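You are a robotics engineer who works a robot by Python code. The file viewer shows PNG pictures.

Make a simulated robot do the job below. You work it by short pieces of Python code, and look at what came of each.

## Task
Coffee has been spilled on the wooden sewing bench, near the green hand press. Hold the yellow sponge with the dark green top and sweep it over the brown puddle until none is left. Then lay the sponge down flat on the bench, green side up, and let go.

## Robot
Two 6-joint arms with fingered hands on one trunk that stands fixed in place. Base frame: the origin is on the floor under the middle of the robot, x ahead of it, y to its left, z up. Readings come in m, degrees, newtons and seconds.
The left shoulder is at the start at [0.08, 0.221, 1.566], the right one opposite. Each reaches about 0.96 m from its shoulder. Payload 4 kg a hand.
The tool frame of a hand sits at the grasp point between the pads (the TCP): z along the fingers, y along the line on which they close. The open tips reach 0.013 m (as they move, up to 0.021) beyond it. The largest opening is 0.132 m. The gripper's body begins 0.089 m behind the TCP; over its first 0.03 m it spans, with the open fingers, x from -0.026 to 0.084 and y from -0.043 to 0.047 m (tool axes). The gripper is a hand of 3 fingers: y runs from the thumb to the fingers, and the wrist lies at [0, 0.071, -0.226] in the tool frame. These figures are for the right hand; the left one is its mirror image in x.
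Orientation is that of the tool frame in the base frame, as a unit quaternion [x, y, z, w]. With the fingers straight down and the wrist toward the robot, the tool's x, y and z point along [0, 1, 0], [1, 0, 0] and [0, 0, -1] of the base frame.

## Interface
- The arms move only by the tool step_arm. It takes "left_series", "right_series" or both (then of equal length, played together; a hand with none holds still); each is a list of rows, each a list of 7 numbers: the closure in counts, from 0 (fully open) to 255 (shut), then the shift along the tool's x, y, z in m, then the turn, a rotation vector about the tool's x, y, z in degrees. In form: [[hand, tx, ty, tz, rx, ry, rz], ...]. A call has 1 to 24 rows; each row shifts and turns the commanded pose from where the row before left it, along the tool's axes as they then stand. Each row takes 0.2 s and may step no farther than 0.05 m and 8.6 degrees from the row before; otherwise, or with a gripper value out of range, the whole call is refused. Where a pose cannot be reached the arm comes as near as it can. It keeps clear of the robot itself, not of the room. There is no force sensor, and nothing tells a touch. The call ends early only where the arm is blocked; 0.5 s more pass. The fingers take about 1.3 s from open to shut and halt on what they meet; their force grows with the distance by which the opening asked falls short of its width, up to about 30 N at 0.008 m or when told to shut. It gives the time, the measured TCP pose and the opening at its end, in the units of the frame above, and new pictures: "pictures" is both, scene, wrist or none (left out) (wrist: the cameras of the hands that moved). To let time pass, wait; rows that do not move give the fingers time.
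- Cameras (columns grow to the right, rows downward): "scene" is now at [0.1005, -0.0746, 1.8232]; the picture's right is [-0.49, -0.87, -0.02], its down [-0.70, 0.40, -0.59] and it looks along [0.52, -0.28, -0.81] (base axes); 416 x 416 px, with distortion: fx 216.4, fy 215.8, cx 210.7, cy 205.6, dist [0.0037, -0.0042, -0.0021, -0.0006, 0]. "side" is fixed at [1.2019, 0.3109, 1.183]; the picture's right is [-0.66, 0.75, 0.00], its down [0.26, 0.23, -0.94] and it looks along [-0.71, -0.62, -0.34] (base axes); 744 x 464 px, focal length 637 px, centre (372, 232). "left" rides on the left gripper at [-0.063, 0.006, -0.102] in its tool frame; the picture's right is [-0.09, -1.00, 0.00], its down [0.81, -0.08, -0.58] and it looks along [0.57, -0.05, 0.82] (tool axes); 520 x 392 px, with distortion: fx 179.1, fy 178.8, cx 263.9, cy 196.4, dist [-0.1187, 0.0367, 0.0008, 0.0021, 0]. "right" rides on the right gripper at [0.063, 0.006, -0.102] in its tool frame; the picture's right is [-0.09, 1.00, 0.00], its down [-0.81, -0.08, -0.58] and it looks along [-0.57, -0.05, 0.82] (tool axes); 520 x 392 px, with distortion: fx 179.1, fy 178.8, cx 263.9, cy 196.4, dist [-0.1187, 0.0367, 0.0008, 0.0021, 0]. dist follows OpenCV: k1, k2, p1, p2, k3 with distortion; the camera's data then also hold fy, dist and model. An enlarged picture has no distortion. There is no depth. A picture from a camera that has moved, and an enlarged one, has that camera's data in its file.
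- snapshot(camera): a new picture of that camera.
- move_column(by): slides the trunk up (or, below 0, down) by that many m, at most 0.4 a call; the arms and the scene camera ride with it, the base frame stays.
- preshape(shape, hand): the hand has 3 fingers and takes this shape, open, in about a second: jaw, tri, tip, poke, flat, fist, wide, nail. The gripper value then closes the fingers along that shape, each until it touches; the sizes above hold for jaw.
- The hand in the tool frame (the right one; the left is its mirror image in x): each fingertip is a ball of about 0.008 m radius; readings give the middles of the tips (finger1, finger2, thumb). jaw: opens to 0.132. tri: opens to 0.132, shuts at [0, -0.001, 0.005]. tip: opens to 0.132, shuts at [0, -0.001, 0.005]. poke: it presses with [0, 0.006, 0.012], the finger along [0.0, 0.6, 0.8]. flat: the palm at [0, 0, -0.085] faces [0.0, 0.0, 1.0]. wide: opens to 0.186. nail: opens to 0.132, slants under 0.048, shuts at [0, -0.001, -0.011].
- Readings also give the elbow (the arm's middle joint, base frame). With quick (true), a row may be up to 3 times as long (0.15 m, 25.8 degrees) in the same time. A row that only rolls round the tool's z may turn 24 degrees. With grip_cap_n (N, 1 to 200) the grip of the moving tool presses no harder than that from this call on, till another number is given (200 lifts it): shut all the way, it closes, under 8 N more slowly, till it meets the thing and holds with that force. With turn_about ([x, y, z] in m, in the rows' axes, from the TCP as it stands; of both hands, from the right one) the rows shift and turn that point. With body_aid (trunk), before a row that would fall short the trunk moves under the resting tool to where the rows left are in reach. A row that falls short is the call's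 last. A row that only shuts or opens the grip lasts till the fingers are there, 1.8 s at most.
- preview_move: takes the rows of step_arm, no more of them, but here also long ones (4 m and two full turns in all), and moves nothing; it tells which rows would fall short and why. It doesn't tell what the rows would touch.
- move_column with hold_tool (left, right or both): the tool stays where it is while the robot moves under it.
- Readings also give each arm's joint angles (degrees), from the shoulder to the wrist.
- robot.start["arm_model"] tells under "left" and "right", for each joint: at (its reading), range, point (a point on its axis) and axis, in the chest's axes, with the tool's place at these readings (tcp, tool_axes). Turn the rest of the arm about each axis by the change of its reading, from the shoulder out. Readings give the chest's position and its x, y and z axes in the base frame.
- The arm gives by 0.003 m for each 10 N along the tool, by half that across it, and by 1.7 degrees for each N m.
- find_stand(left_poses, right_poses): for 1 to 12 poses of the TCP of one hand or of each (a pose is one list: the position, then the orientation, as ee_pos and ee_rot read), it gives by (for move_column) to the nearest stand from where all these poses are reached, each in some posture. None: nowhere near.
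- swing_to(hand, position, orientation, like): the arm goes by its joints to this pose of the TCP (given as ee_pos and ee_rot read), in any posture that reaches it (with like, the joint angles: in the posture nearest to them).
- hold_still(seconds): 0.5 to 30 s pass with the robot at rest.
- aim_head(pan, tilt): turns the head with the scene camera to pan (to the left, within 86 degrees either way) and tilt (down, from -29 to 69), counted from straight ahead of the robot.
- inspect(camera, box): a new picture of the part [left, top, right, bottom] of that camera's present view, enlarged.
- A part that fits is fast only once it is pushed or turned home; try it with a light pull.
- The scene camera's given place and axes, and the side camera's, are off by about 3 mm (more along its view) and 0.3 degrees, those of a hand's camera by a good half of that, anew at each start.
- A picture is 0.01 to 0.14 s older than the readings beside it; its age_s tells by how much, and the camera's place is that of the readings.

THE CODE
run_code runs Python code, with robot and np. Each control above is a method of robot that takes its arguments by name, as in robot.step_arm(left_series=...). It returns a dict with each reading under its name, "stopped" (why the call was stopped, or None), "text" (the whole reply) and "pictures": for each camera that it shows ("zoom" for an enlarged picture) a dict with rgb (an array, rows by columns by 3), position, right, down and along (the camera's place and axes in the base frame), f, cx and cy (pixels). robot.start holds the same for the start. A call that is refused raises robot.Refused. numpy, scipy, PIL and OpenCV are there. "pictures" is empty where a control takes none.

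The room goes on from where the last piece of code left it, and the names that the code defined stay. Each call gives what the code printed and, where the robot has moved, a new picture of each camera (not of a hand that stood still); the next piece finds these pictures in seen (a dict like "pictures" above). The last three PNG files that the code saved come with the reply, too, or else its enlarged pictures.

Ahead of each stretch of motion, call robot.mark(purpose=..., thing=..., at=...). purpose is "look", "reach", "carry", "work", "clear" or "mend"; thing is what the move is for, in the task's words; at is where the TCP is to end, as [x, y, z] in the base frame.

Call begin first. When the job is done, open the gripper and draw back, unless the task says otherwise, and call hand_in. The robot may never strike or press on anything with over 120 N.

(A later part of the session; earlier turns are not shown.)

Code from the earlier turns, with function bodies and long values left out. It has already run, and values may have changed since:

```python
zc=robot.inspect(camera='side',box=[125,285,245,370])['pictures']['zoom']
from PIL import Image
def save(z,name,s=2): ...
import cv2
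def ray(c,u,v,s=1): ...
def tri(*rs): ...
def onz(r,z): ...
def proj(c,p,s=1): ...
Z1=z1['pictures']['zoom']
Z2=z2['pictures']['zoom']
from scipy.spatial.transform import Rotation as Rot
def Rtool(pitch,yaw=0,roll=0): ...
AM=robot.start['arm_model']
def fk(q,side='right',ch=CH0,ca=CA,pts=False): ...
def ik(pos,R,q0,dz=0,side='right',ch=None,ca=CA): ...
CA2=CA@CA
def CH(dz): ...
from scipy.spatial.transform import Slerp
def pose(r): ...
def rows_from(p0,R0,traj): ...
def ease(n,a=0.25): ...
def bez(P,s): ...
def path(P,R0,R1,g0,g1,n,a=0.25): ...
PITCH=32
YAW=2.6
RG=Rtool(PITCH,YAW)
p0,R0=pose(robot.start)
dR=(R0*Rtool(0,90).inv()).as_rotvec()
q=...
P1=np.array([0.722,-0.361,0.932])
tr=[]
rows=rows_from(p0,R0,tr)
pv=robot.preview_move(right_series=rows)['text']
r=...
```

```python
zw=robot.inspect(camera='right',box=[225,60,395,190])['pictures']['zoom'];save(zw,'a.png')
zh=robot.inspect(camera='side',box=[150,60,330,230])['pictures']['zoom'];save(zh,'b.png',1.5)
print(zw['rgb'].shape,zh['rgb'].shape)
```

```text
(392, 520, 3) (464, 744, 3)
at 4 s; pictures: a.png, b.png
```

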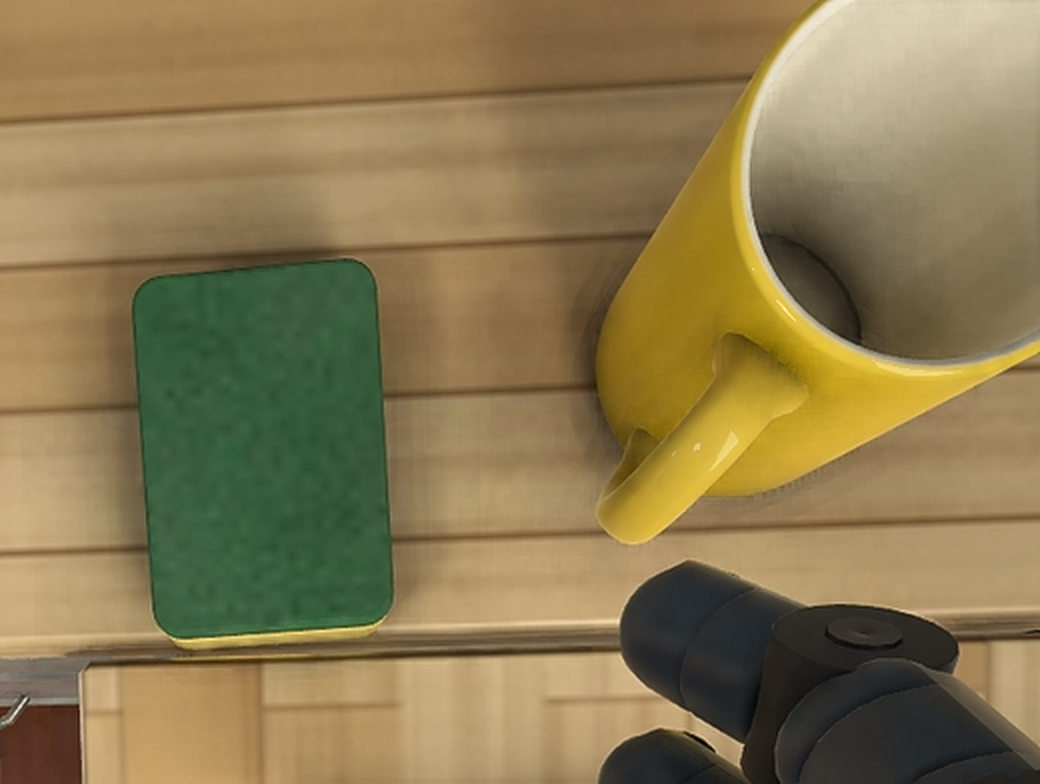

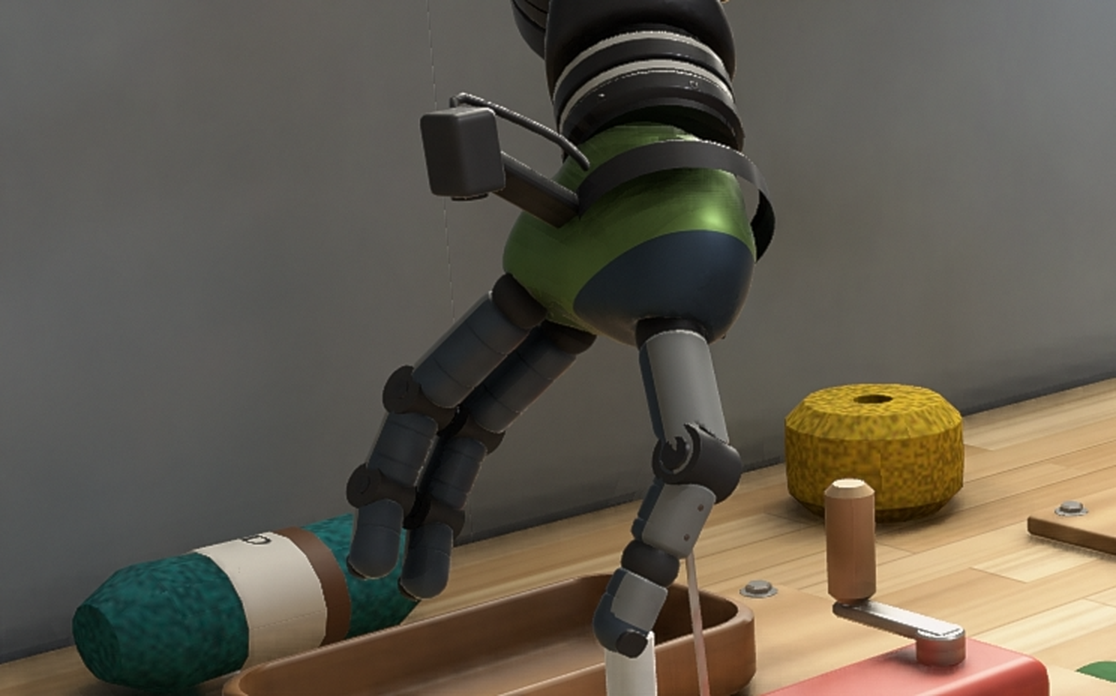

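```python
cs=[onz(ray(zw,u,v,2),0.792) for u,v in [(131,279),(373,255),(396,622),(155,642)]]
print(np.array(cs),np.mean(cs,0))
for n,w,c in [('A',(131,279),(425,455)),('B',(373,255),(182,328)),('C',(396,622),(675,120)),('D',(155,642),(921,232))]:
    print(n,tri(ray(zw,*w,2),ray(zc,*c,1.5)))
for z in (0.80,0.81,0.82): print('handle',onz(ray(zw,634,520,2),z),onz(ray(Z1,311,155),z))
print('handle',tri(ray(zw,640,505,2),ray(Z2,321,97)))
print('handle top',tri(ray(zw,757,370,2),ray(Z2,274,67)))
p,R=pose(r)
for n,a,b in [('dip',(862,632),(362,484)),('tip',(668,612),(372,556))]:
    t,e=tri(ray(zw,*a,2),ray(zh,*b,1.5));print(n,R.inv().apply(t-p),e)
t,e=tri(ray(seen['right'],420,203),ray(zh,398,385,1.5));print('pip',R.inv().apply(t-p),e)
print(proj(zh,p+R.apply(r['right_fingertips'][0]),1.5),proj(zh,p+R.apply(r['right_fingertips'][2]),1.5),proj(zw,p+R.apply(r['right_fingertips'][0]),2))
```

```text
[[ 0.8513 -0.3287  0.792 ]
 [ 0.8542 -0.3919  0.792 ]
 [ 0.7599 -0.3964  0.792 ]
 [ 0.7566 -0.3322  0.792 ]] [ 0.8055 -0.3623  0.792 ]
A (array([ 0.8502, -0.3276,  0.7911]), [0.0017, 0.0017])
B (array([ 0.8531, -0.391 ,  0.7913]), [0.0016, 0.0016])
C (array([ 0.759 , -0.3957,  0.7905]), [0.0013, 0.0013])
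D (array([ 0.7561, -0.3313,  0.7899]), [0.001, 0.001])
handle [ 0.7822 -0.4553  0.8   ] [ 0.7882 -0.4521  0.8   ]
handle [ 0.7799 -0.4519  0.81  ] [ 0.7815 -0.4484  0.81  ]
handle [ 0.7776 -0.4485  0.82  ] [ 0.7748 -0.4447  0.82  ]
handle (array([ 0.7796, -0.4495,  0.814 ]), [0.0035, 0.0035])
handle top (array([ 0.8014, -0.4657,  0.8393]), [0.0019, 0.0019])
dip [ 0.0184  0.0632 -0.0152] [0.0014, 0.0014]
tip [0.012  0.0533 0.0064] [0.0014, 0.0014]
pip [ 0.0178  0.0646 -0.0505] [0.0014, 0.0014]
[367.7892 551.6027] [619.0003 620.4712] [670.6311 626.4728]
at 4 s; pictures: none, as the robot has not moved
```

```python
robot.mark(purpose='reach',thing='yellow sponge',at=[0.805,-0.359,0.782])
r=robot.move_column(by=-0.40,hold_tool='right');print(r['text'])
```

```text
time: 10.4
left_ee_pos: [0.5616, 0.0597, 0.5367]
left_ee_rot: [0.707, 0.707, 0.001, -0.002]
left_opening: 0.1319
left_shape: jaw
left_fingertips: [[-0.0111, 0.0739, 0.0049], [0.012, 0.0745, 0.0051], [-0.0004, -0.0753, 0.0038]]
left_joint angles: [-14.8, 35.6, 0.0, 39.3, 11.1, -113.3, 15.3]
left_elbow: [0.3215, 0.1579, 0.8887]
right_ee_pos: [0.7223, -0.3598, 0.9326]
right_ee_rot: [0.961, 0.021, 0.276, -0.007]
right_opening: 0.0906
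right_shape: jaw
right_fingertips: [[0.0118, 0.0543, 0.0053], [-0.0123, 0.0545, 0.0055], [0.0003, -0.0553, 0.0037]]
right_joint angles: [20.3, 43.2, 0.0, 90.9, 52.7, -111.5, 85.5]
right_elbow: [0.3471, -0.318, 0.9219]
trunk travel left (down, up): [-0.419, 0.421]
chest position: [0.0037, -0.0245, 1.1707]
chest axes: [[1.0, 0.0001, -0.0034], [0.0, 0.9998, 0.0209], [0.0034, -0.0209, 0.9998]]
head pan, tilt: [-29.3, 53.0]
at 10 s; pictures: scene, left, side
```

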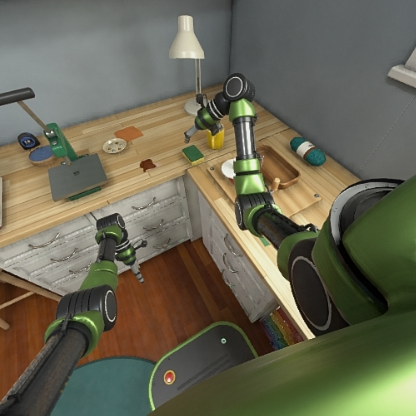

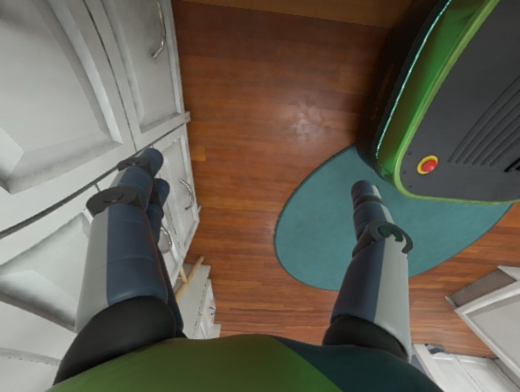

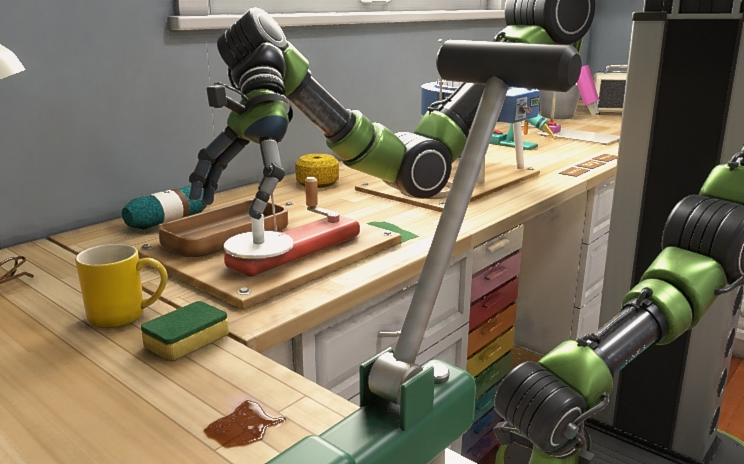

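```python
pc,Rc=pose(r)
PG=np.array([0.8025,-0.358,0.784])
test=[(PG,RG,105),(PG+[0,0,0.03],RG,105),(np.array([0.875,-0.24,0.781]),RG,105),(np.array([0.875,-0.08,0.781]),RG,105)]
pv=robot.preview_move(right_series=rows_from(pc,Rc,test))['text'];print(pv)
for pp,RR,g in test: 
    q,e=ik(pp,RR,r['right_joint angles'],ch=CH(-0.4),ca=CA2);print(np.round(q),e)
```

```text
every row is in reach
right fingertips at the last pose, as now bent (base frame): [[0.888, -0.133, 0.783], [0.868, -0.134, 0.77], [0.872, -0.025, 0.777]]
[ 18.  45.   0.  60.  47. -91.  65.] 2.0368136583659468e-09
[ 18.  47.   0.  63.  47. -94.  68.] 7.127457571001132e-10
[  6.  57.   0.  36.  45. -75.  64.] 1.2634971457124254e-12
[ -7.  58.   0.  35.  41. -65.  74.] 1.1129688675215626e-09
at 10 s; pictures: scene, side
```

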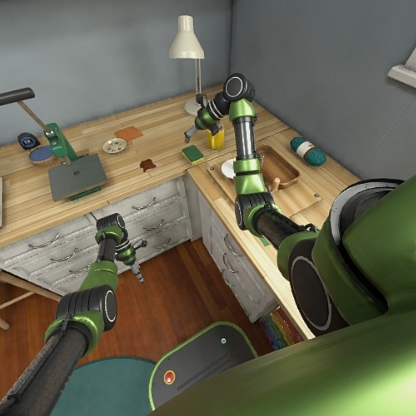

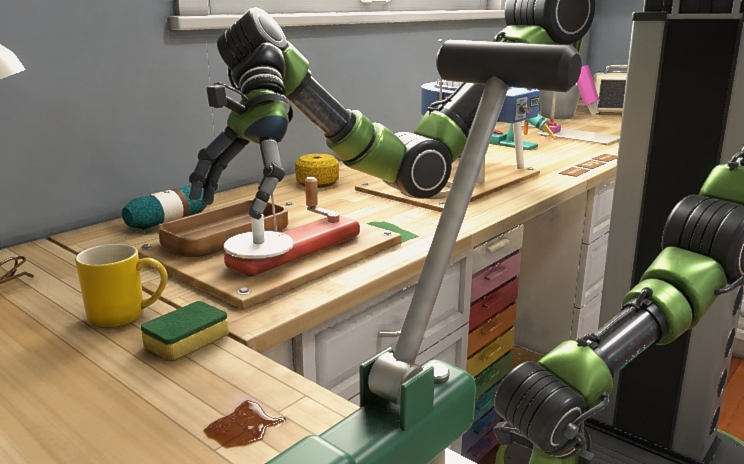

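```python
tr=path([pc,[0.765,-0.355,0.87],[0.795,-0.356,0.825],PG],Rc,RG,80,102,10,0.35)
tr=[(p,R,min(102,80+6*(i+1))) for i,(p,R,g) in enumerate(tr)]
rows=rows_from(pc,Rc,tr)
r=robot.step_arm(right_series=rows);print(r['text'])
zc2=robot.inspect(camera='side',box=[90,220,270,380])['pictures']['zoom'];save(zc2,'a.png',1.5)
```

```text
time: 13.8
left_ee_pos: [0.5615, 0.0597, 0.5363]
left_ee_rot: [0.707, 0.707, 0.001, -0.002]
left_opening: 0.1319
left_shape: jaw
left_fingertips: [[-0.0111, 0.0739, 0.0049], [0.012, 0.0745, 0.0051], [-0.0004, -0.0753, 0.0038]]
left_joint angles: [-14.8, 35.6, 0.0, 39.3, 11.1, -113.3, 15.3]
left_elbow: [0.3215, 0.1579, 0.8887]
right_ee_pos: [0.8001, -0.3574, 0.7839]
right_ee_rot: [0.961, 0.023, 0.276, -0.003]
right_opening: 0.0777
right_shape: jaw
right_fingertips: [[0.0117, 0.0471, 0.005], [-0.0124, 0.0463, 0.0053], [0.0005, -0.0493, 0.0044]]
right_joint angles: [17.7, 44.8, 0.0, 60.8, 46.7, -91.1, 64.6]
right_elbow: [0.3581, -0.3109, 0.9298]
right joints allow a turn about the tool's z of: [100.0, -250.0]
trunk travel left (down, up): [-0.419, 0.421]
chest position: [0.0039, -0.0244, 1.1707]
chest axes: [[1.0, 0.0001, -0.0036], [0.0, 0.9998, 0.0209], [0.0036, -0.0209, 0.9998]]
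head pan, tilt: [-29.3, 53.0]
at 14 s; pictures: scene, right, side, a.png
```

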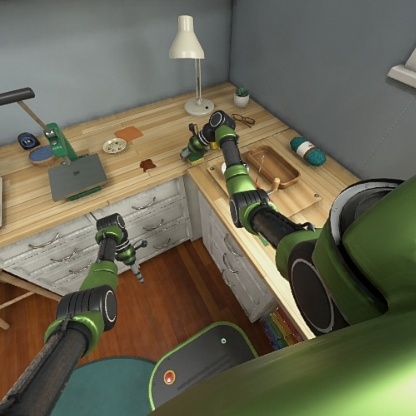

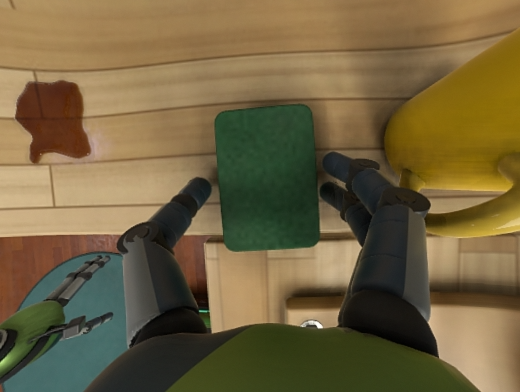

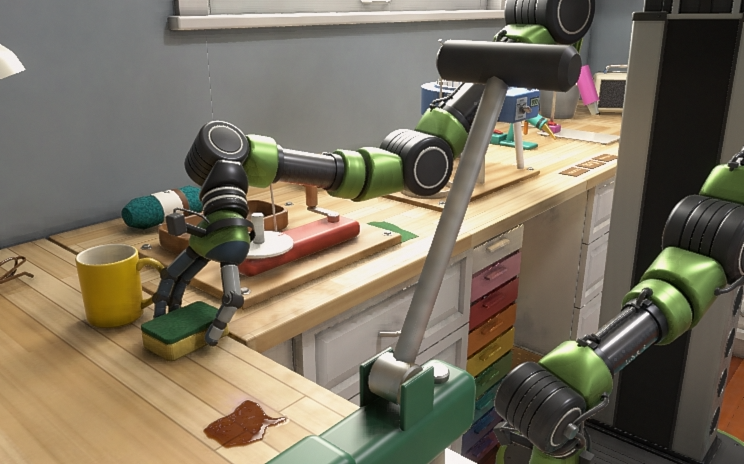

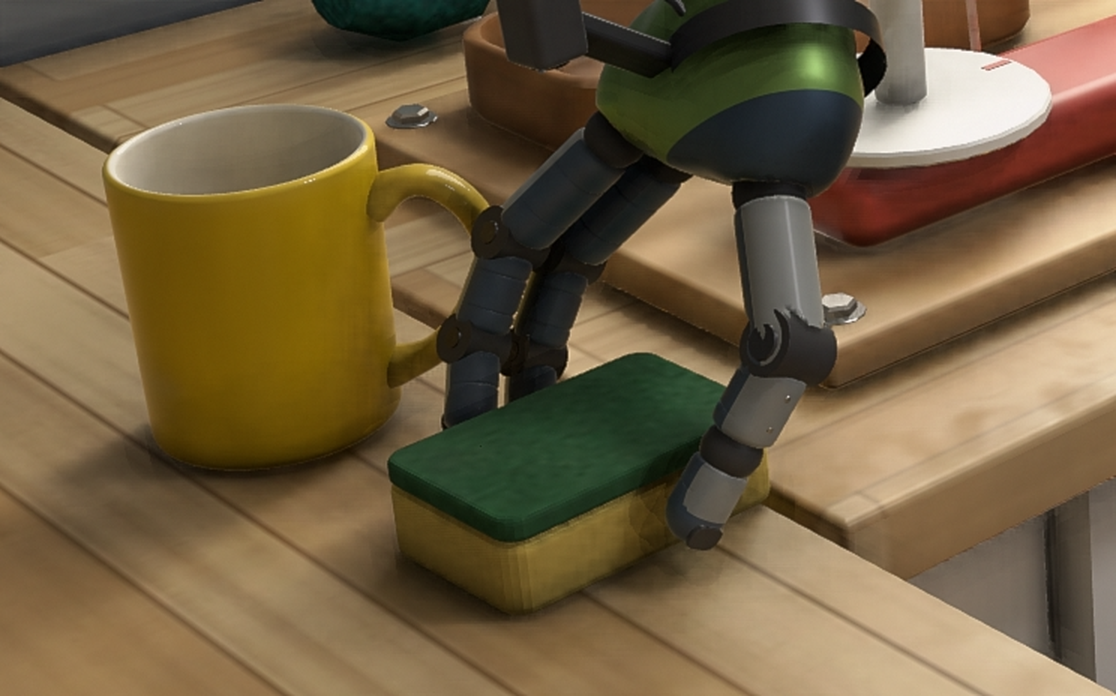

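```python
r=robot.step_arm(right_series=[[255,0,0,0,0,0,0]],grip_cap_n=20);print(r['text'])
zc2=robot.inspect(camera='side',box=[90,220,270,380])['pictures']['zoom'];save(zc2,'a.png',1.5)
```

```text
time: 15.2
left_ee_pos: [0.5614, 0.0597, 0.5363]
left_ee_rot: [0.707, 0.707, 0.001, -0.002]
left_opening: 0.1319
left_shape: jaw
left_fingertips: [[-0.0111, 0.0739, 0.0049], [0.012, 0.0745, 0.0051], [-0.0004, -0.0753, 0.0038]]
left_joint angles: [-14.8, 35.6, 0.0, 39.3, 11.1, -113.2, 15.3]
left_elbow: [0.3215, 0.1579, 0.8887]
right_ee_pos: [0.8, -0.3574, 0.7841]
right_ee_rot: [0.961, 0.023, 0.276, -0.003]
right_opening: 0.0519
right_shape: jaw
right_fingertips: [[0.0123, 0.0337, 0.0063], [-0.0123, 0.0356, 0.0065], [0.0004, -0.036, 0.0053]]
right_joint angles: [17.7, 44.8, 0.0, 60.8, 46.7, -91.2, 64.6]
right_elbow: [0.3581, -0.3109, 0.9298]
right joints allow a turn about the tool's z of: [100.0, -250.0]
trunk travel left (down, up): [-0.419, 0.421]
chest position: [0.0038, -0.0244, 1.1707]
chest axes: [[1.0, 0.0001, -0.0035], [0.0, 0.9998, 0.0209], [0.0035, -0.0209, 0.9998]]
head pan, tilt: [-29.3, 53.0]
at 15 s; pictures: scene, right, side, a.png
```

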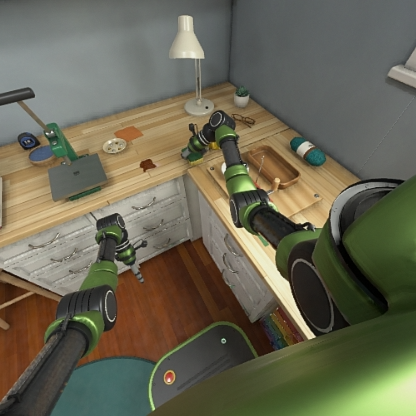

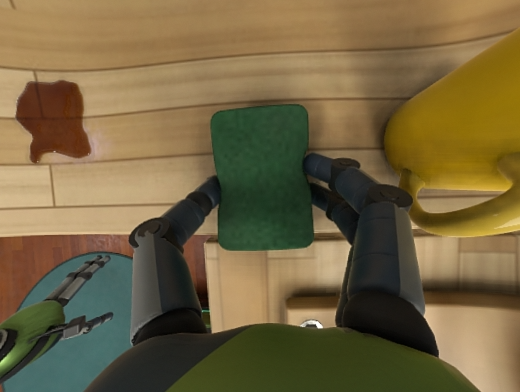

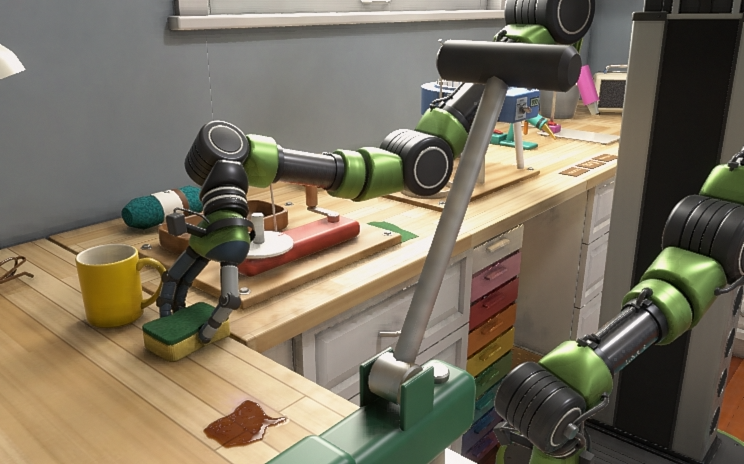

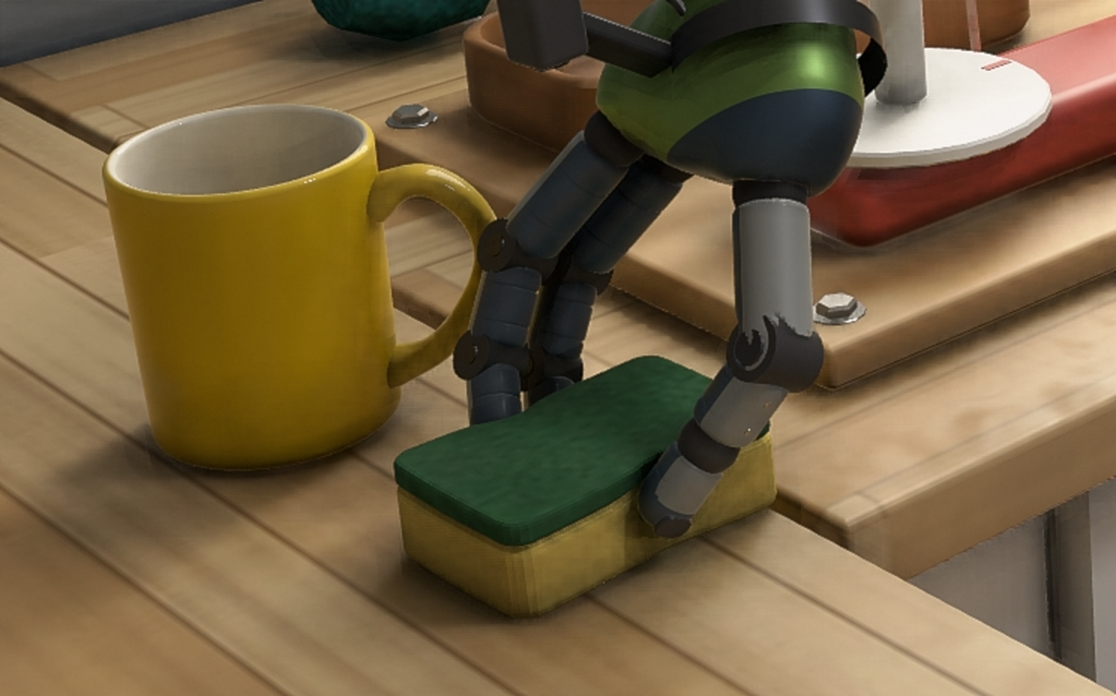

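```python
def puddle(c,z=0.76,minA=15):
    im=cv2.cvtColor(c['rgb'],cv2.COLOR_RGB2HSV)
    m=((im[...,0]<13)&(im[...,1]>140)).astype(np.uint8)
    out=[]
    for k in cv2.findContours(m,cv2.RETR_EXTERNAL,cv2.CHAIN_APPROX_SIMPLE)[0]:
        if cv2.contourArea(k)<minA: continue
        P=np.array([onz(ray(c,u,v),z) for u,v in k[:,0]])
        if 0.77<P[:,0].mean()<1.0 and -0.3<P[:,1].mean()<0: out.append((P.min(0)[:2],P.max(0)[:2]))
    return out
print(puddle(seen['right']))
W0=seen['right']
pc,Rc=pose(r)
PW=np.array([0.863,-0.245,0.791])
tr=path([pc,pc+[0,0.005,0.04],[0.855,-0.27,0.825],PW],Rc,Rc,255,255,9,0.35)
rows=rows_from(pc,Rc,tr)
pv=robot.preview_move(right_series=rows)['text'];print(pv)
if pv.startswith('every row'):
    robot.mark(purpose='carry',thing='yellow sponge',at=[0.863,-0.245,0.784])
    r=robot.step_arm(right_series=rows);print(r['text'])
    zc3=robot.inspect(camera='side',box=[110,300,330,464])['pictures']['zoom'];save(zc3,'a.png',1.5)
```

```text
[(array([ 0.8342, -0.1974]), array([ 0.9039, -0.1341]))]
every row is in reach
right fingertips at the last pose, as now bent (base frame): [[0.879, -0.279, 0.793], [0.859, -0.281, 0.78], [0.865, -0.209, 0.787]]
time: 17.7
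left_ee_pos: [0.5614, 0.0598, 0.5362]
left_ee_rot: [0.707, 0.707, 0.001, -0.002]
left_opening: 0.1319
left_shape: jaw
left_fingertips: [[-0.0111, 0.0739, 0.0049], [0.012, 0.0745, 0.0051], [-0.0004, -0.0753, 0.0038]]
left_joint angles: [-14.8, 35.5, 0.0, 39.4, 11.1, -113.3, 15.3]
left_elbow: [0.3223, 0.1587, 0.886]
right_ee_pos: [0.8641, -0.2457, 0.7914]
right_ee_rot: [0.961, 0.023, 0.276, -0.003]
right_opening: 0.0449
right_shape: jaw
right_fingertips: [[0.012, 0.0121, 0.0061], [-0.0116, 0.0131, 0.0058], [-0.001, -0.0526, 0.0037]]
right_joint angles: [6.8, 53.9, 0.0, 44.4, 44.3, -78.5, 66.8]
right_elbow: [0.4031, -0.2602, 0.9794]
right joints allow a turn about the tool's z of: [90.0, -30.0]
trunk travel left (down, up): [-0.419, 0.421]
chest position: [0.0041, -0.0241, 1.1707]
chest axes: [[1.0, 0.0001, -0.0038], [0.0, 0.9998, 0.0206], [0.0038, -0.0206, 0.9998]]
head pan, tilt: [-29.3, 53.0]
at 18 s; pictures: scene, right, side, a.png
```

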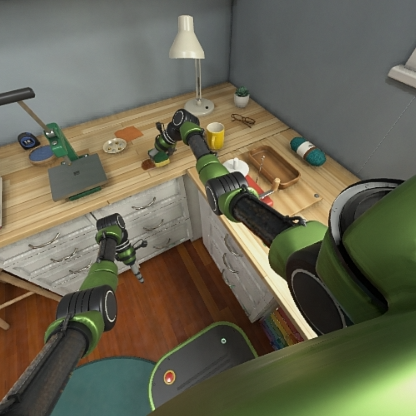

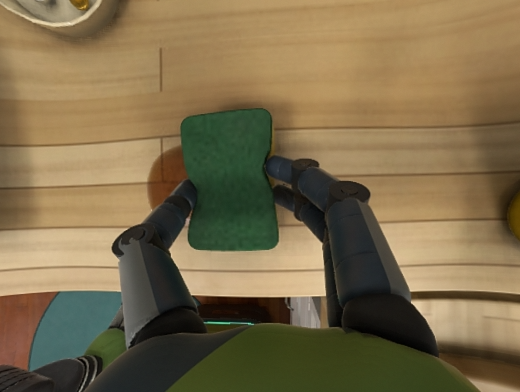

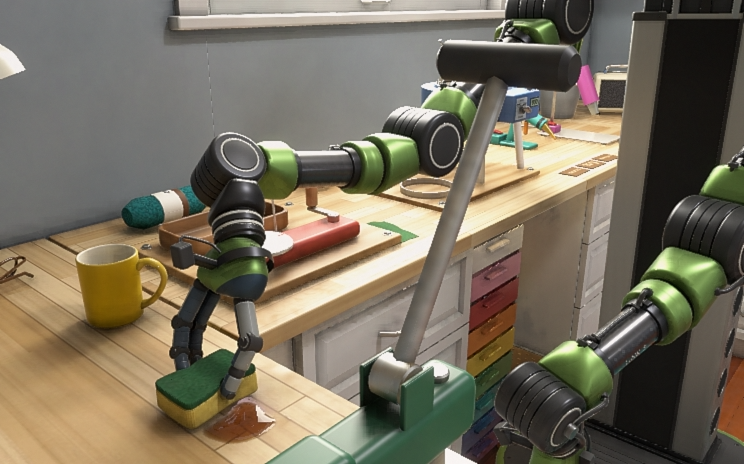

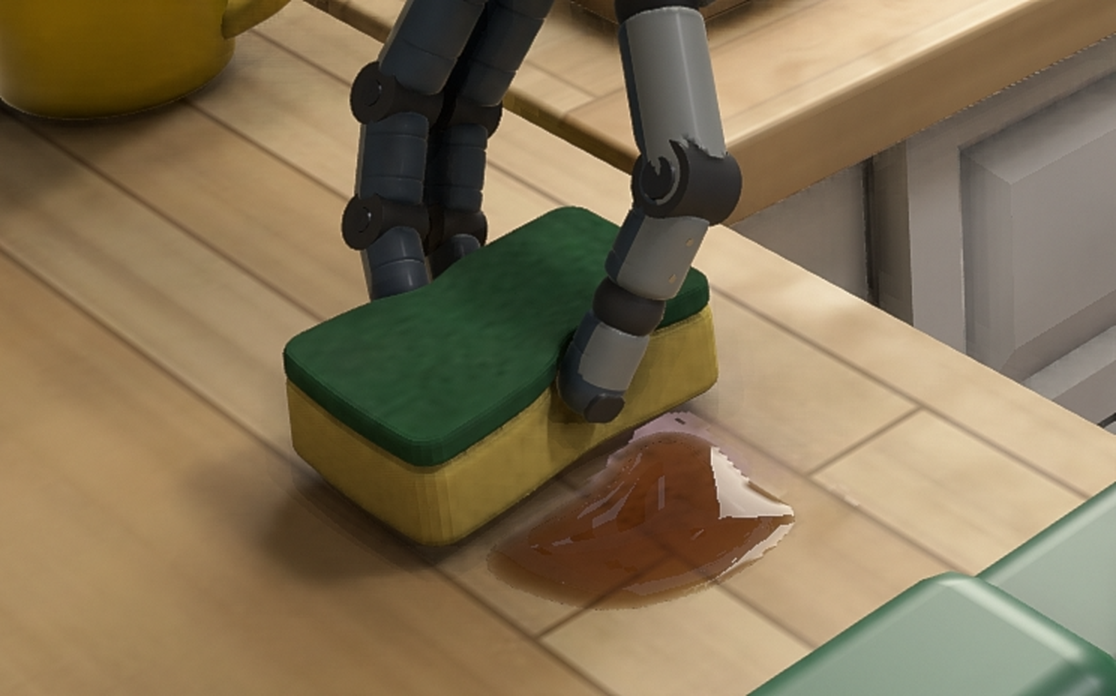

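```python
zw3=robot.inspect(camera='right',box=[130,90,330,270])['pictures']['zoom'];save(zw3,'a.png')
zs3=robot.inspect(camera='scene',box=[130,135,185,190])['pictures']['zoom'];save(zs3,'b.png')
```

```text
at 18 s; pictures: a.png, b.png
```

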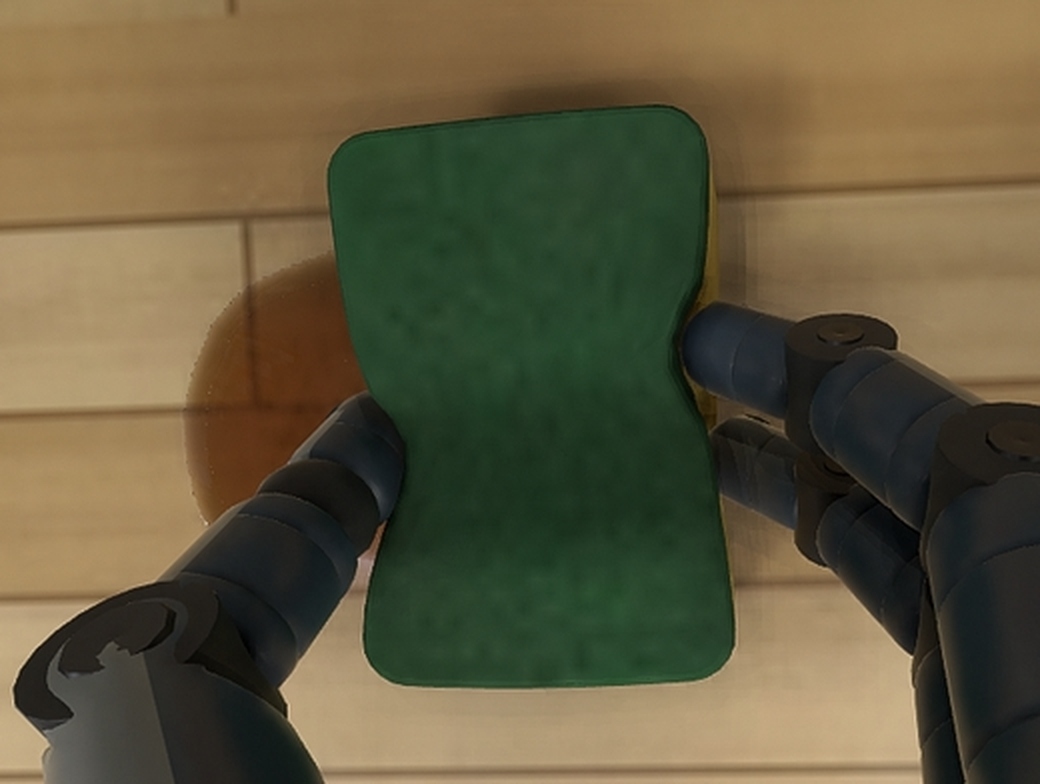

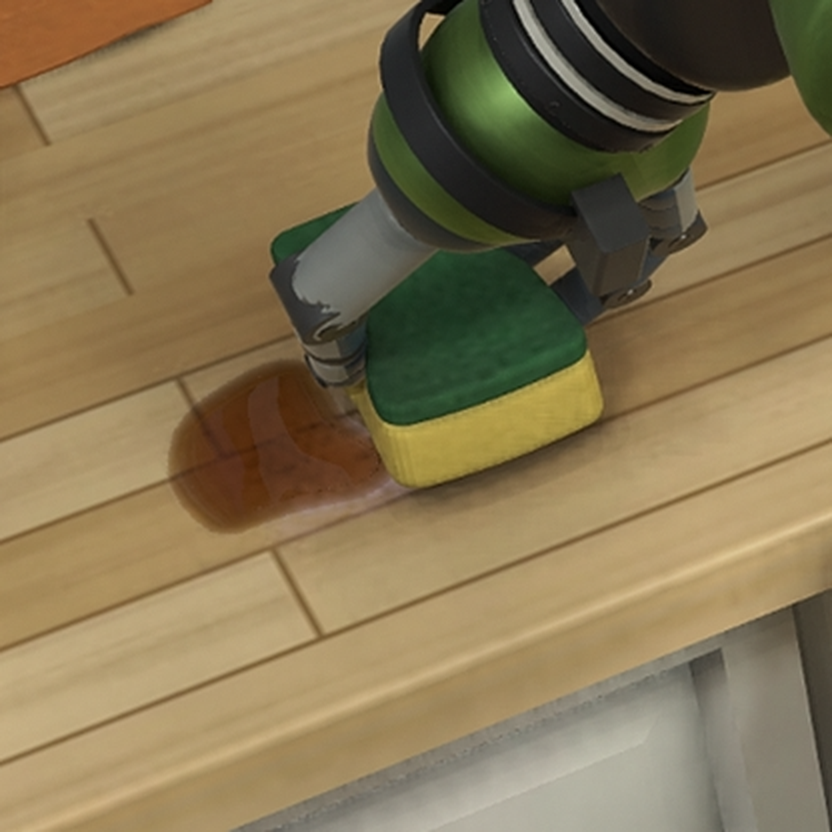

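```python
for n,w,c in [('A',(324,138),(425,452)),('B',(708,100),(268,348)),('C',(740,680),(567,198)),('D',(360,690),(722,275))]:
    print(n,tri(ray(zw3,*w,2),ray(zc3,*c,1.5)))
print('D',tri(ray(zw3,360,690,2),ray(zs3,385,420,2)),'C',tri(ray(zw3,740,680,2),ray(zs3,592,340,2)))
for u,v in [(190,400),(330,255),(205,520)]: print(onz(ray(zw3,u,v,2),0.76))
for u,v in [(168,465),(290,362),(225,533),(385,470)]: print(onz(ray(zs3,u,v,2),0.76))
for u,v in [(489,560),(600,609),(793,515),(680,432)]: print(onz(ray(zc3,u,v,1.5),0.76))
```

```text
A (array([ 0.9133, -0.1893,  0.7941]), [0.001, 0.001])
B (array([ 0.9156, -0.2532,  0.7967]), [0.0003, 0.0003])
C (array([ 0.8223, -0.2557,  0.7975]), [0.0007, 0.0007])
D (array([ 0.8208, -0.1916,  0.7976]), [0.0015, 0.0015])
D (array([ 0.8218, -0.1905,  0.7954]), [0.0008, 0.0008]) C (array([ 0.8228, -0.2545,  0.7962]), [0.0014, 0.0014])
[ 0.8739 -0.1385  0.76  ]
[ 0.904  -0.1718  0.76  ]
[ 0.8474 -0.1401  0.76  ]
[ 0.8771 -0.1346  0.76  ]
[ 0.9016 -0.181   0.76  ]
[ 0.8415 -0.1398  0.76  ]
[ 0.8428 -0.1892  0.76  ]
[ 0.9022 -0.1828  0.76  ]
[ 0.8956 -0.1474  0.76  ]
[ 0.8416 -0.1402  0.76  ]
[ 0.838  -0.1894  0.76  ]
at 18 s; pictures: none, as the robot has not moved
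```

```python
pc,Rc=pose(r)
ZW=0.783
tr=[(np.array([pc[0],pc[1],0.7865]),Rc,255),(np.array([pc[0],pc[1]+0.002,ZW]),Rc,255)]
tr+=path([[pc[0],pc[1]+0.002,ZW],[pc[0],-0.115,ZW]],Rc,Rc,255,255,16,0.15)
rows=rows_from(pc,Rc,tr)
pv=robot.preview_move(right_series=rows)['text'];print(pv)
if pv.startswith('every row'):
    robot.mark(purpose='work',thing='brown puddle',at=[float(pc[0]),-0.115,ZW])
    r=robot.step_arm(right_series=rows);print(r['text'])
    zc4=robot.inspect(camera='side',box=[150,320,370,464])['pictures']['zoom'];save(zc4,'a.png',1.5)
    zw4=robot.inspect(camera='right',box=[150,60,450,290])['pictures']['zoom'];save(zw4,'b.png')
```

```text
every row is in reach
right fingertips at the last pose, as now bent (base frame): [[0.878, -0.122, 0.785], [0.858, -0.125, 0.771], [0.863, -0.06, 0.78]]
time: 22.1
left_ee_pos: [0.5614, 0.0597, 0.5364]
left_ee_rot: [0.707, 0.707, 0.001, -0.002]
left_opening: 0.1319
left_shape: jaw
left_fingertips: [[-0.0111, 0.0739, 0.0049], [0.012, 0.0745, 0.0051], [-0.0004, -0.0753, 0.0038]]
left_joint angles: [-14.8, 35.6, 0.0, 39.3, 11.1, -113.3, 15.3]
left_elbow: [0.3217, 0.1566, 0.8857]
right_ee_pos: [0.8635, -0.1152, 0.7853]
right_ee_rot: [0.961, 0.023, 0.276, -0.003]
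right_opening: 0.0229
right_shape: jaw
right_fingertips: [[0.0127, -0.0034, 0.0035], [-0.0119, -0.002, 0.0034], [-0.0002, -0.0398, 0.0025]]
right_joint angles: [-4.4, 52.8, 0.0, 44.7, 40.7, -70.4, 74.7]
right_elbow: [0.3992, -0.1971, 0.9724]
right joints allow a turn about the tool's z of: [80.0, -30.0]
trunk travel left (down, up): [-0.419, 0.421]
chest position: [0.0045, -0.0235, 1.1706]
chest axes: [[1.0, 0.0001, -0.0035], [0.0, 0.9998, 0.0203], [0.0035, -0.0203, 0.9998]]
head pan, tilt: [-29.3, 53.0]
at 22 s; pictures: scene, right, side, a.png, b.png
```

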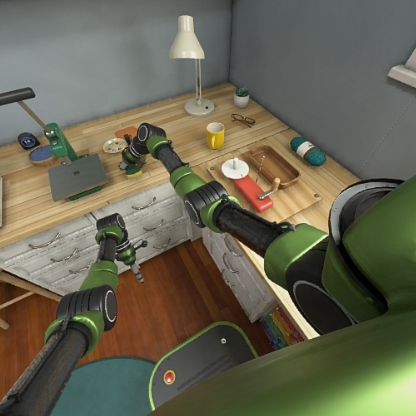

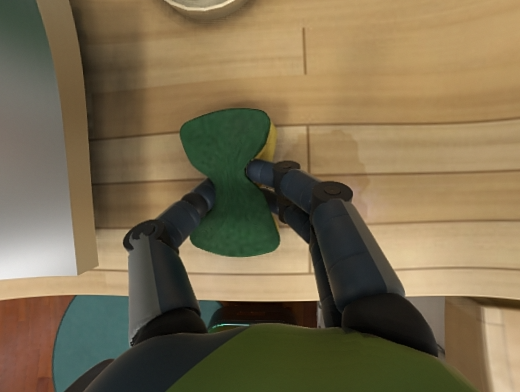

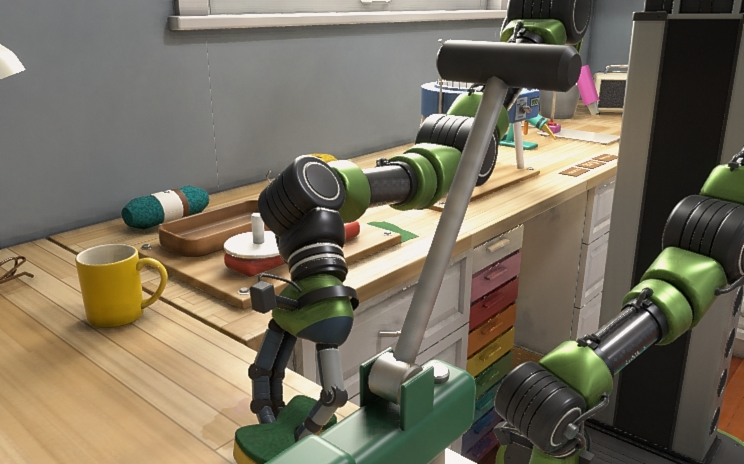

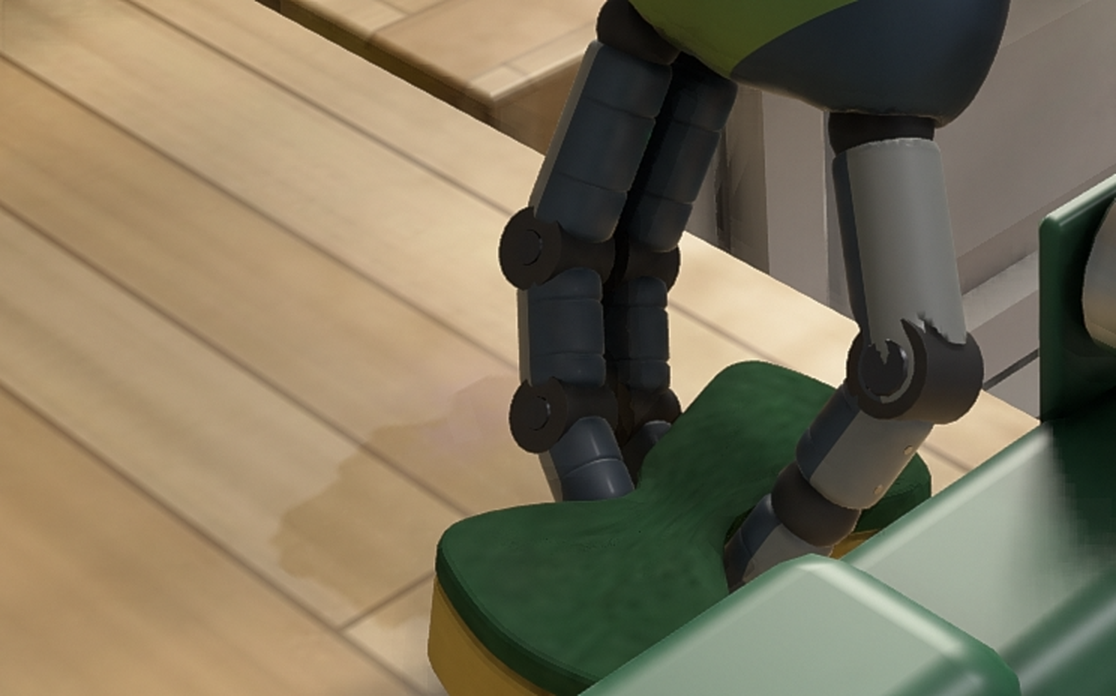

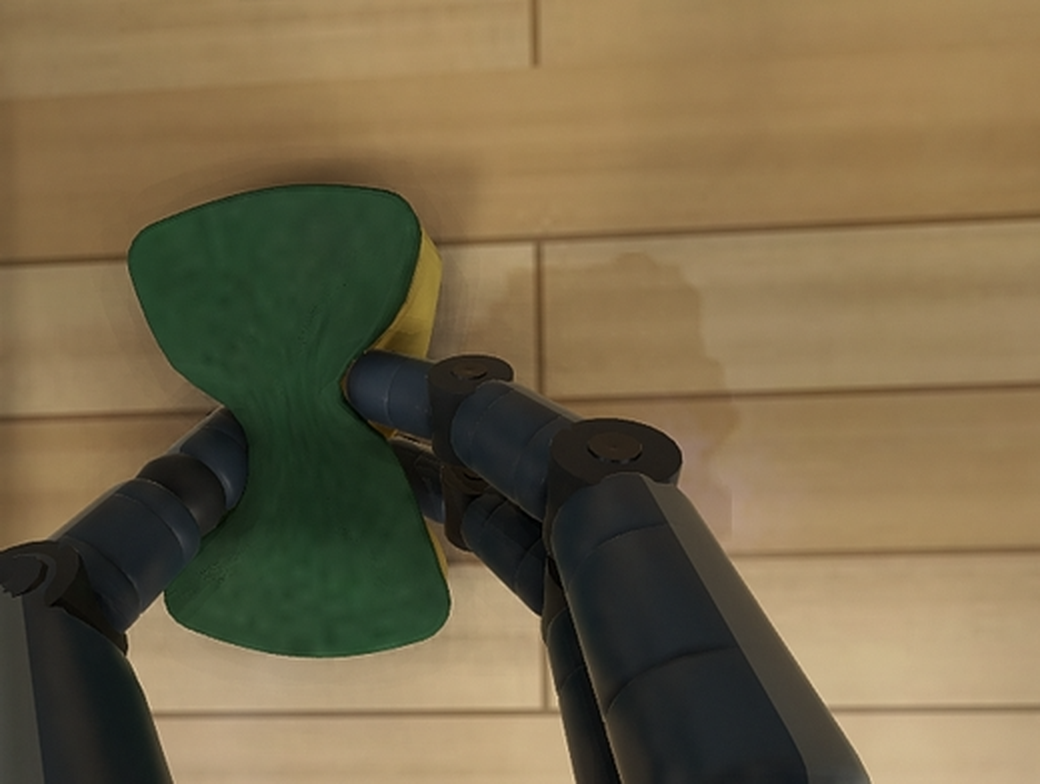

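```python
pc,Rc=pose(r)
tr=path([pc,pc+[0,-0.15,0]],Rc,Rc,255,255,18,0.2)
gs=[205,195,186,178]
tr=[(p,R,gs[min(i,3)]) for i,(p,R,g) in enumerate(tr)]
rows=rows_from(pc,Rc,tr)
robot.mark(purpose='work',thing='brown puddle',at=[float(pc[0]),float(pc[1]-0.15),ZW])
r=robot.step_arm(right_series=rows);print(r['text'])
zc5=robot.inspect(camera='side',box=[130,320,350,464])['pictures']['zoom'];save(zc5,'a.png',1.5)
zw5=robot.inspect(camera='right',box=[40,60,340,290])['pictures']['zoom'];save(zw5,'b.png')
zs5=robot.inspect(camera='scene',box=[125,135,185,195])['pictures']['zoom'];save(zs5,'c.png')
```

```text
time: 26.1
left_ee_pos: [0.5614, 0.0598, 0.5363]
left_ee_rot: [0.707, 0.707, 0.001, -0.002]
left_opening: 0.1319
left_shape: jaw
left_fingertips: [[-0.0111, 0.0739, 0.0049], [0.012, 0.0745, 0.0051], [-0.0004, -0.0753, 0.0038]]
left_joint angles: [-14.8, 35.6, 0.0, 39.3, 11.1, -113.3, 15.3]
left_elbow: [0.3217, 0.1566, 0.8857]
right_ee_pos: [0.8646, -0.2637, 0.7832]
right_ee_rot: [0.961, 0.023, 0.276, -0.003]
right_opening: 0.0382
right_shape: jaw
right_fingertips: [[0.0121, 0.029, 0.0061], [-0.0117, 0.0301, 0.0068], [0.0, -0.0297, 0.0047]]
right_joint angles: [8.5, 54.7, 0.0, 41.4, 45.1, -78.1, 64.1]
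right_elbow: [0.4023, -0.269, 0.9841]
right joints allow a turn about the tool's z of: [90.0, -20.0]
trunk travel left (down, up): [-0.419, 0.421]
chest position: [0.0046, -0.0236, 1.1706]
chest axes: [[1.0, 0.0001, -0.0036], [0.0, 0.9998, 0.0205], [0.0036, -0.0205, 0.9998]]
head pan, tilt: [-29.3, 53.0]
at 26 s; pictures: scene, right, side, a.png, b.png, c.png
```

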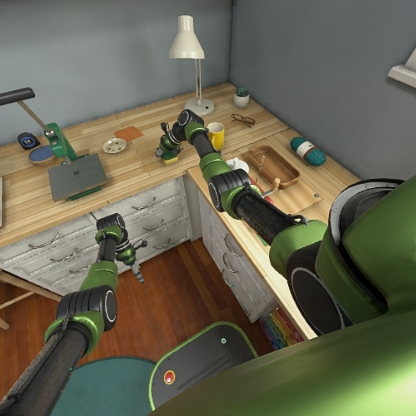

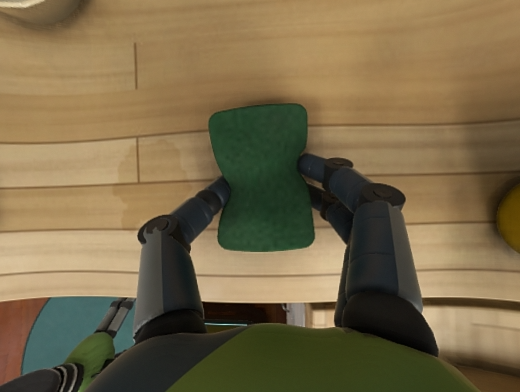

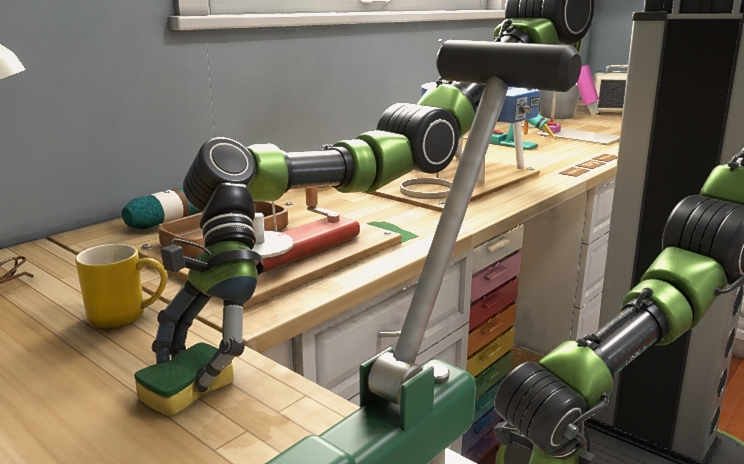

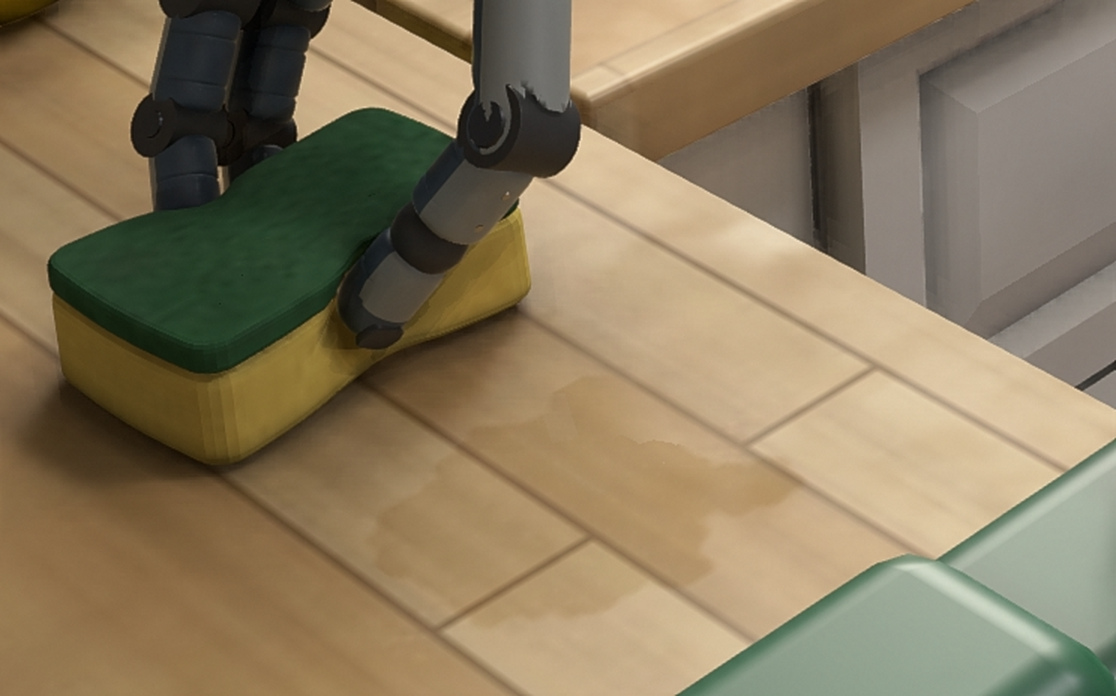

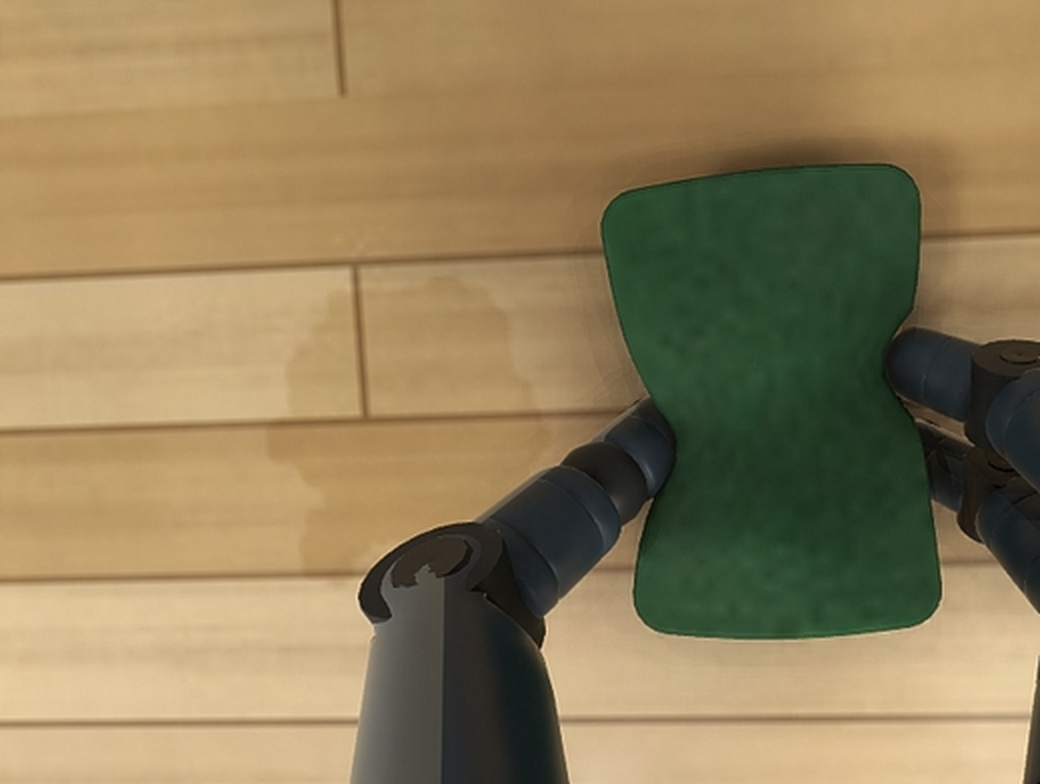

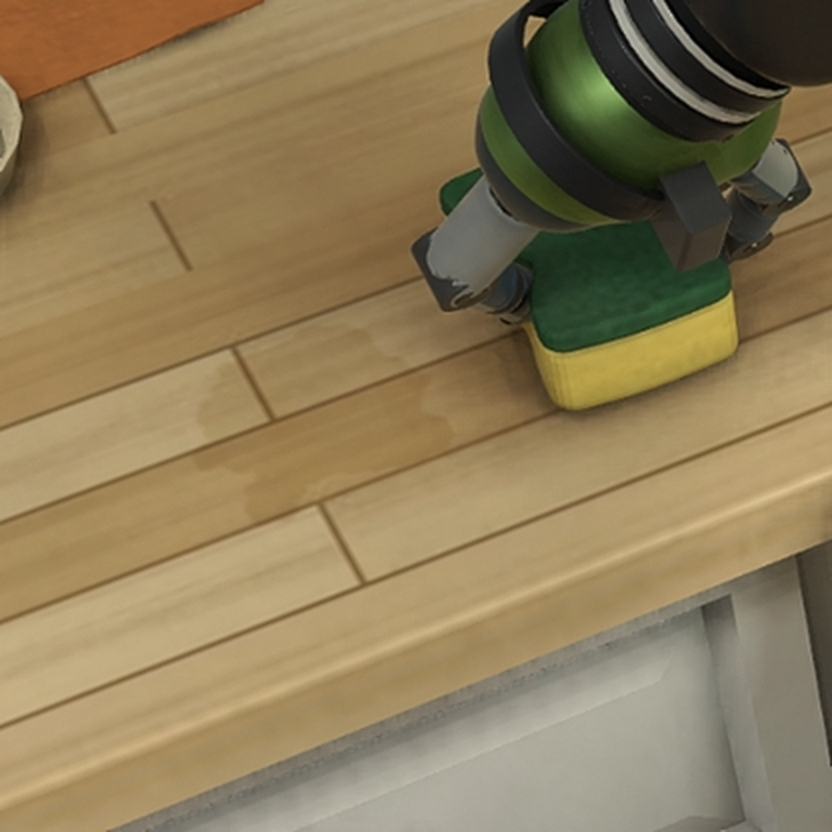

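```python
def ortho(c,x0=0.80,x1=0.94,y0=-0.24,y1=-0.08,res=0.0004,z=0.76):
    xs=np.arange(x1,x0,-res);ys=np.arange(y1,y0,-res)
    X,Y=np.meshgrid(xs,ys,indexing='ij');P=np.stack([X,Y,np.full_like(X,z)],-1)-c['position']
    q=np.stack([P@c['right'],P@c['down'],P@c['along']],-1)
    u=c['f']*q[...,0]/q[...,2]+c['cx'];v=c['f']*q[...,1]/q[...,2]+c['cy']
    return cv2.remap(c['rgb'],u.astype(np.float32),v.astype(np.float32),cv2.INTER_LINEAR)
def chroma(im):
    f=cv2.GaussianBlur(im.astype(np.float32),(0,0),2)+1
    return f[...,2]/f[...,0]
O=[ortho(c) for c in (zc4,zc5,zw4,zw5)]
top=np.hstack(O);bot=np.hstack([np.repeat(np.clip((chroma(o)-0.4)/0.35*255,0,255).astype(np.uint8)[...,None],3,2) for o in O])
Image.fromarray(np.vstack([top,bot])).save('a.png')
for n,w,c in [('A',(597,197),(215,360)),('B',(922,158),(35,258)),('C',(945,632),(362,100))]:
    print(n,tri(ray(zw5,*w,2),ray(zc5,*c,1.5)))
```

```text
A (array([ 0.9128, -0.2291,  0.7903]), [0.0023, 0.0023])
B (array([ 0.9173, -0.2946,  0.7913]), [0.0015, 0.0015])
C (array([ 0.8238, -0.2988,  0.7903]), [0.0002, 0.0002])
at 26 s; pictures: a.png
```

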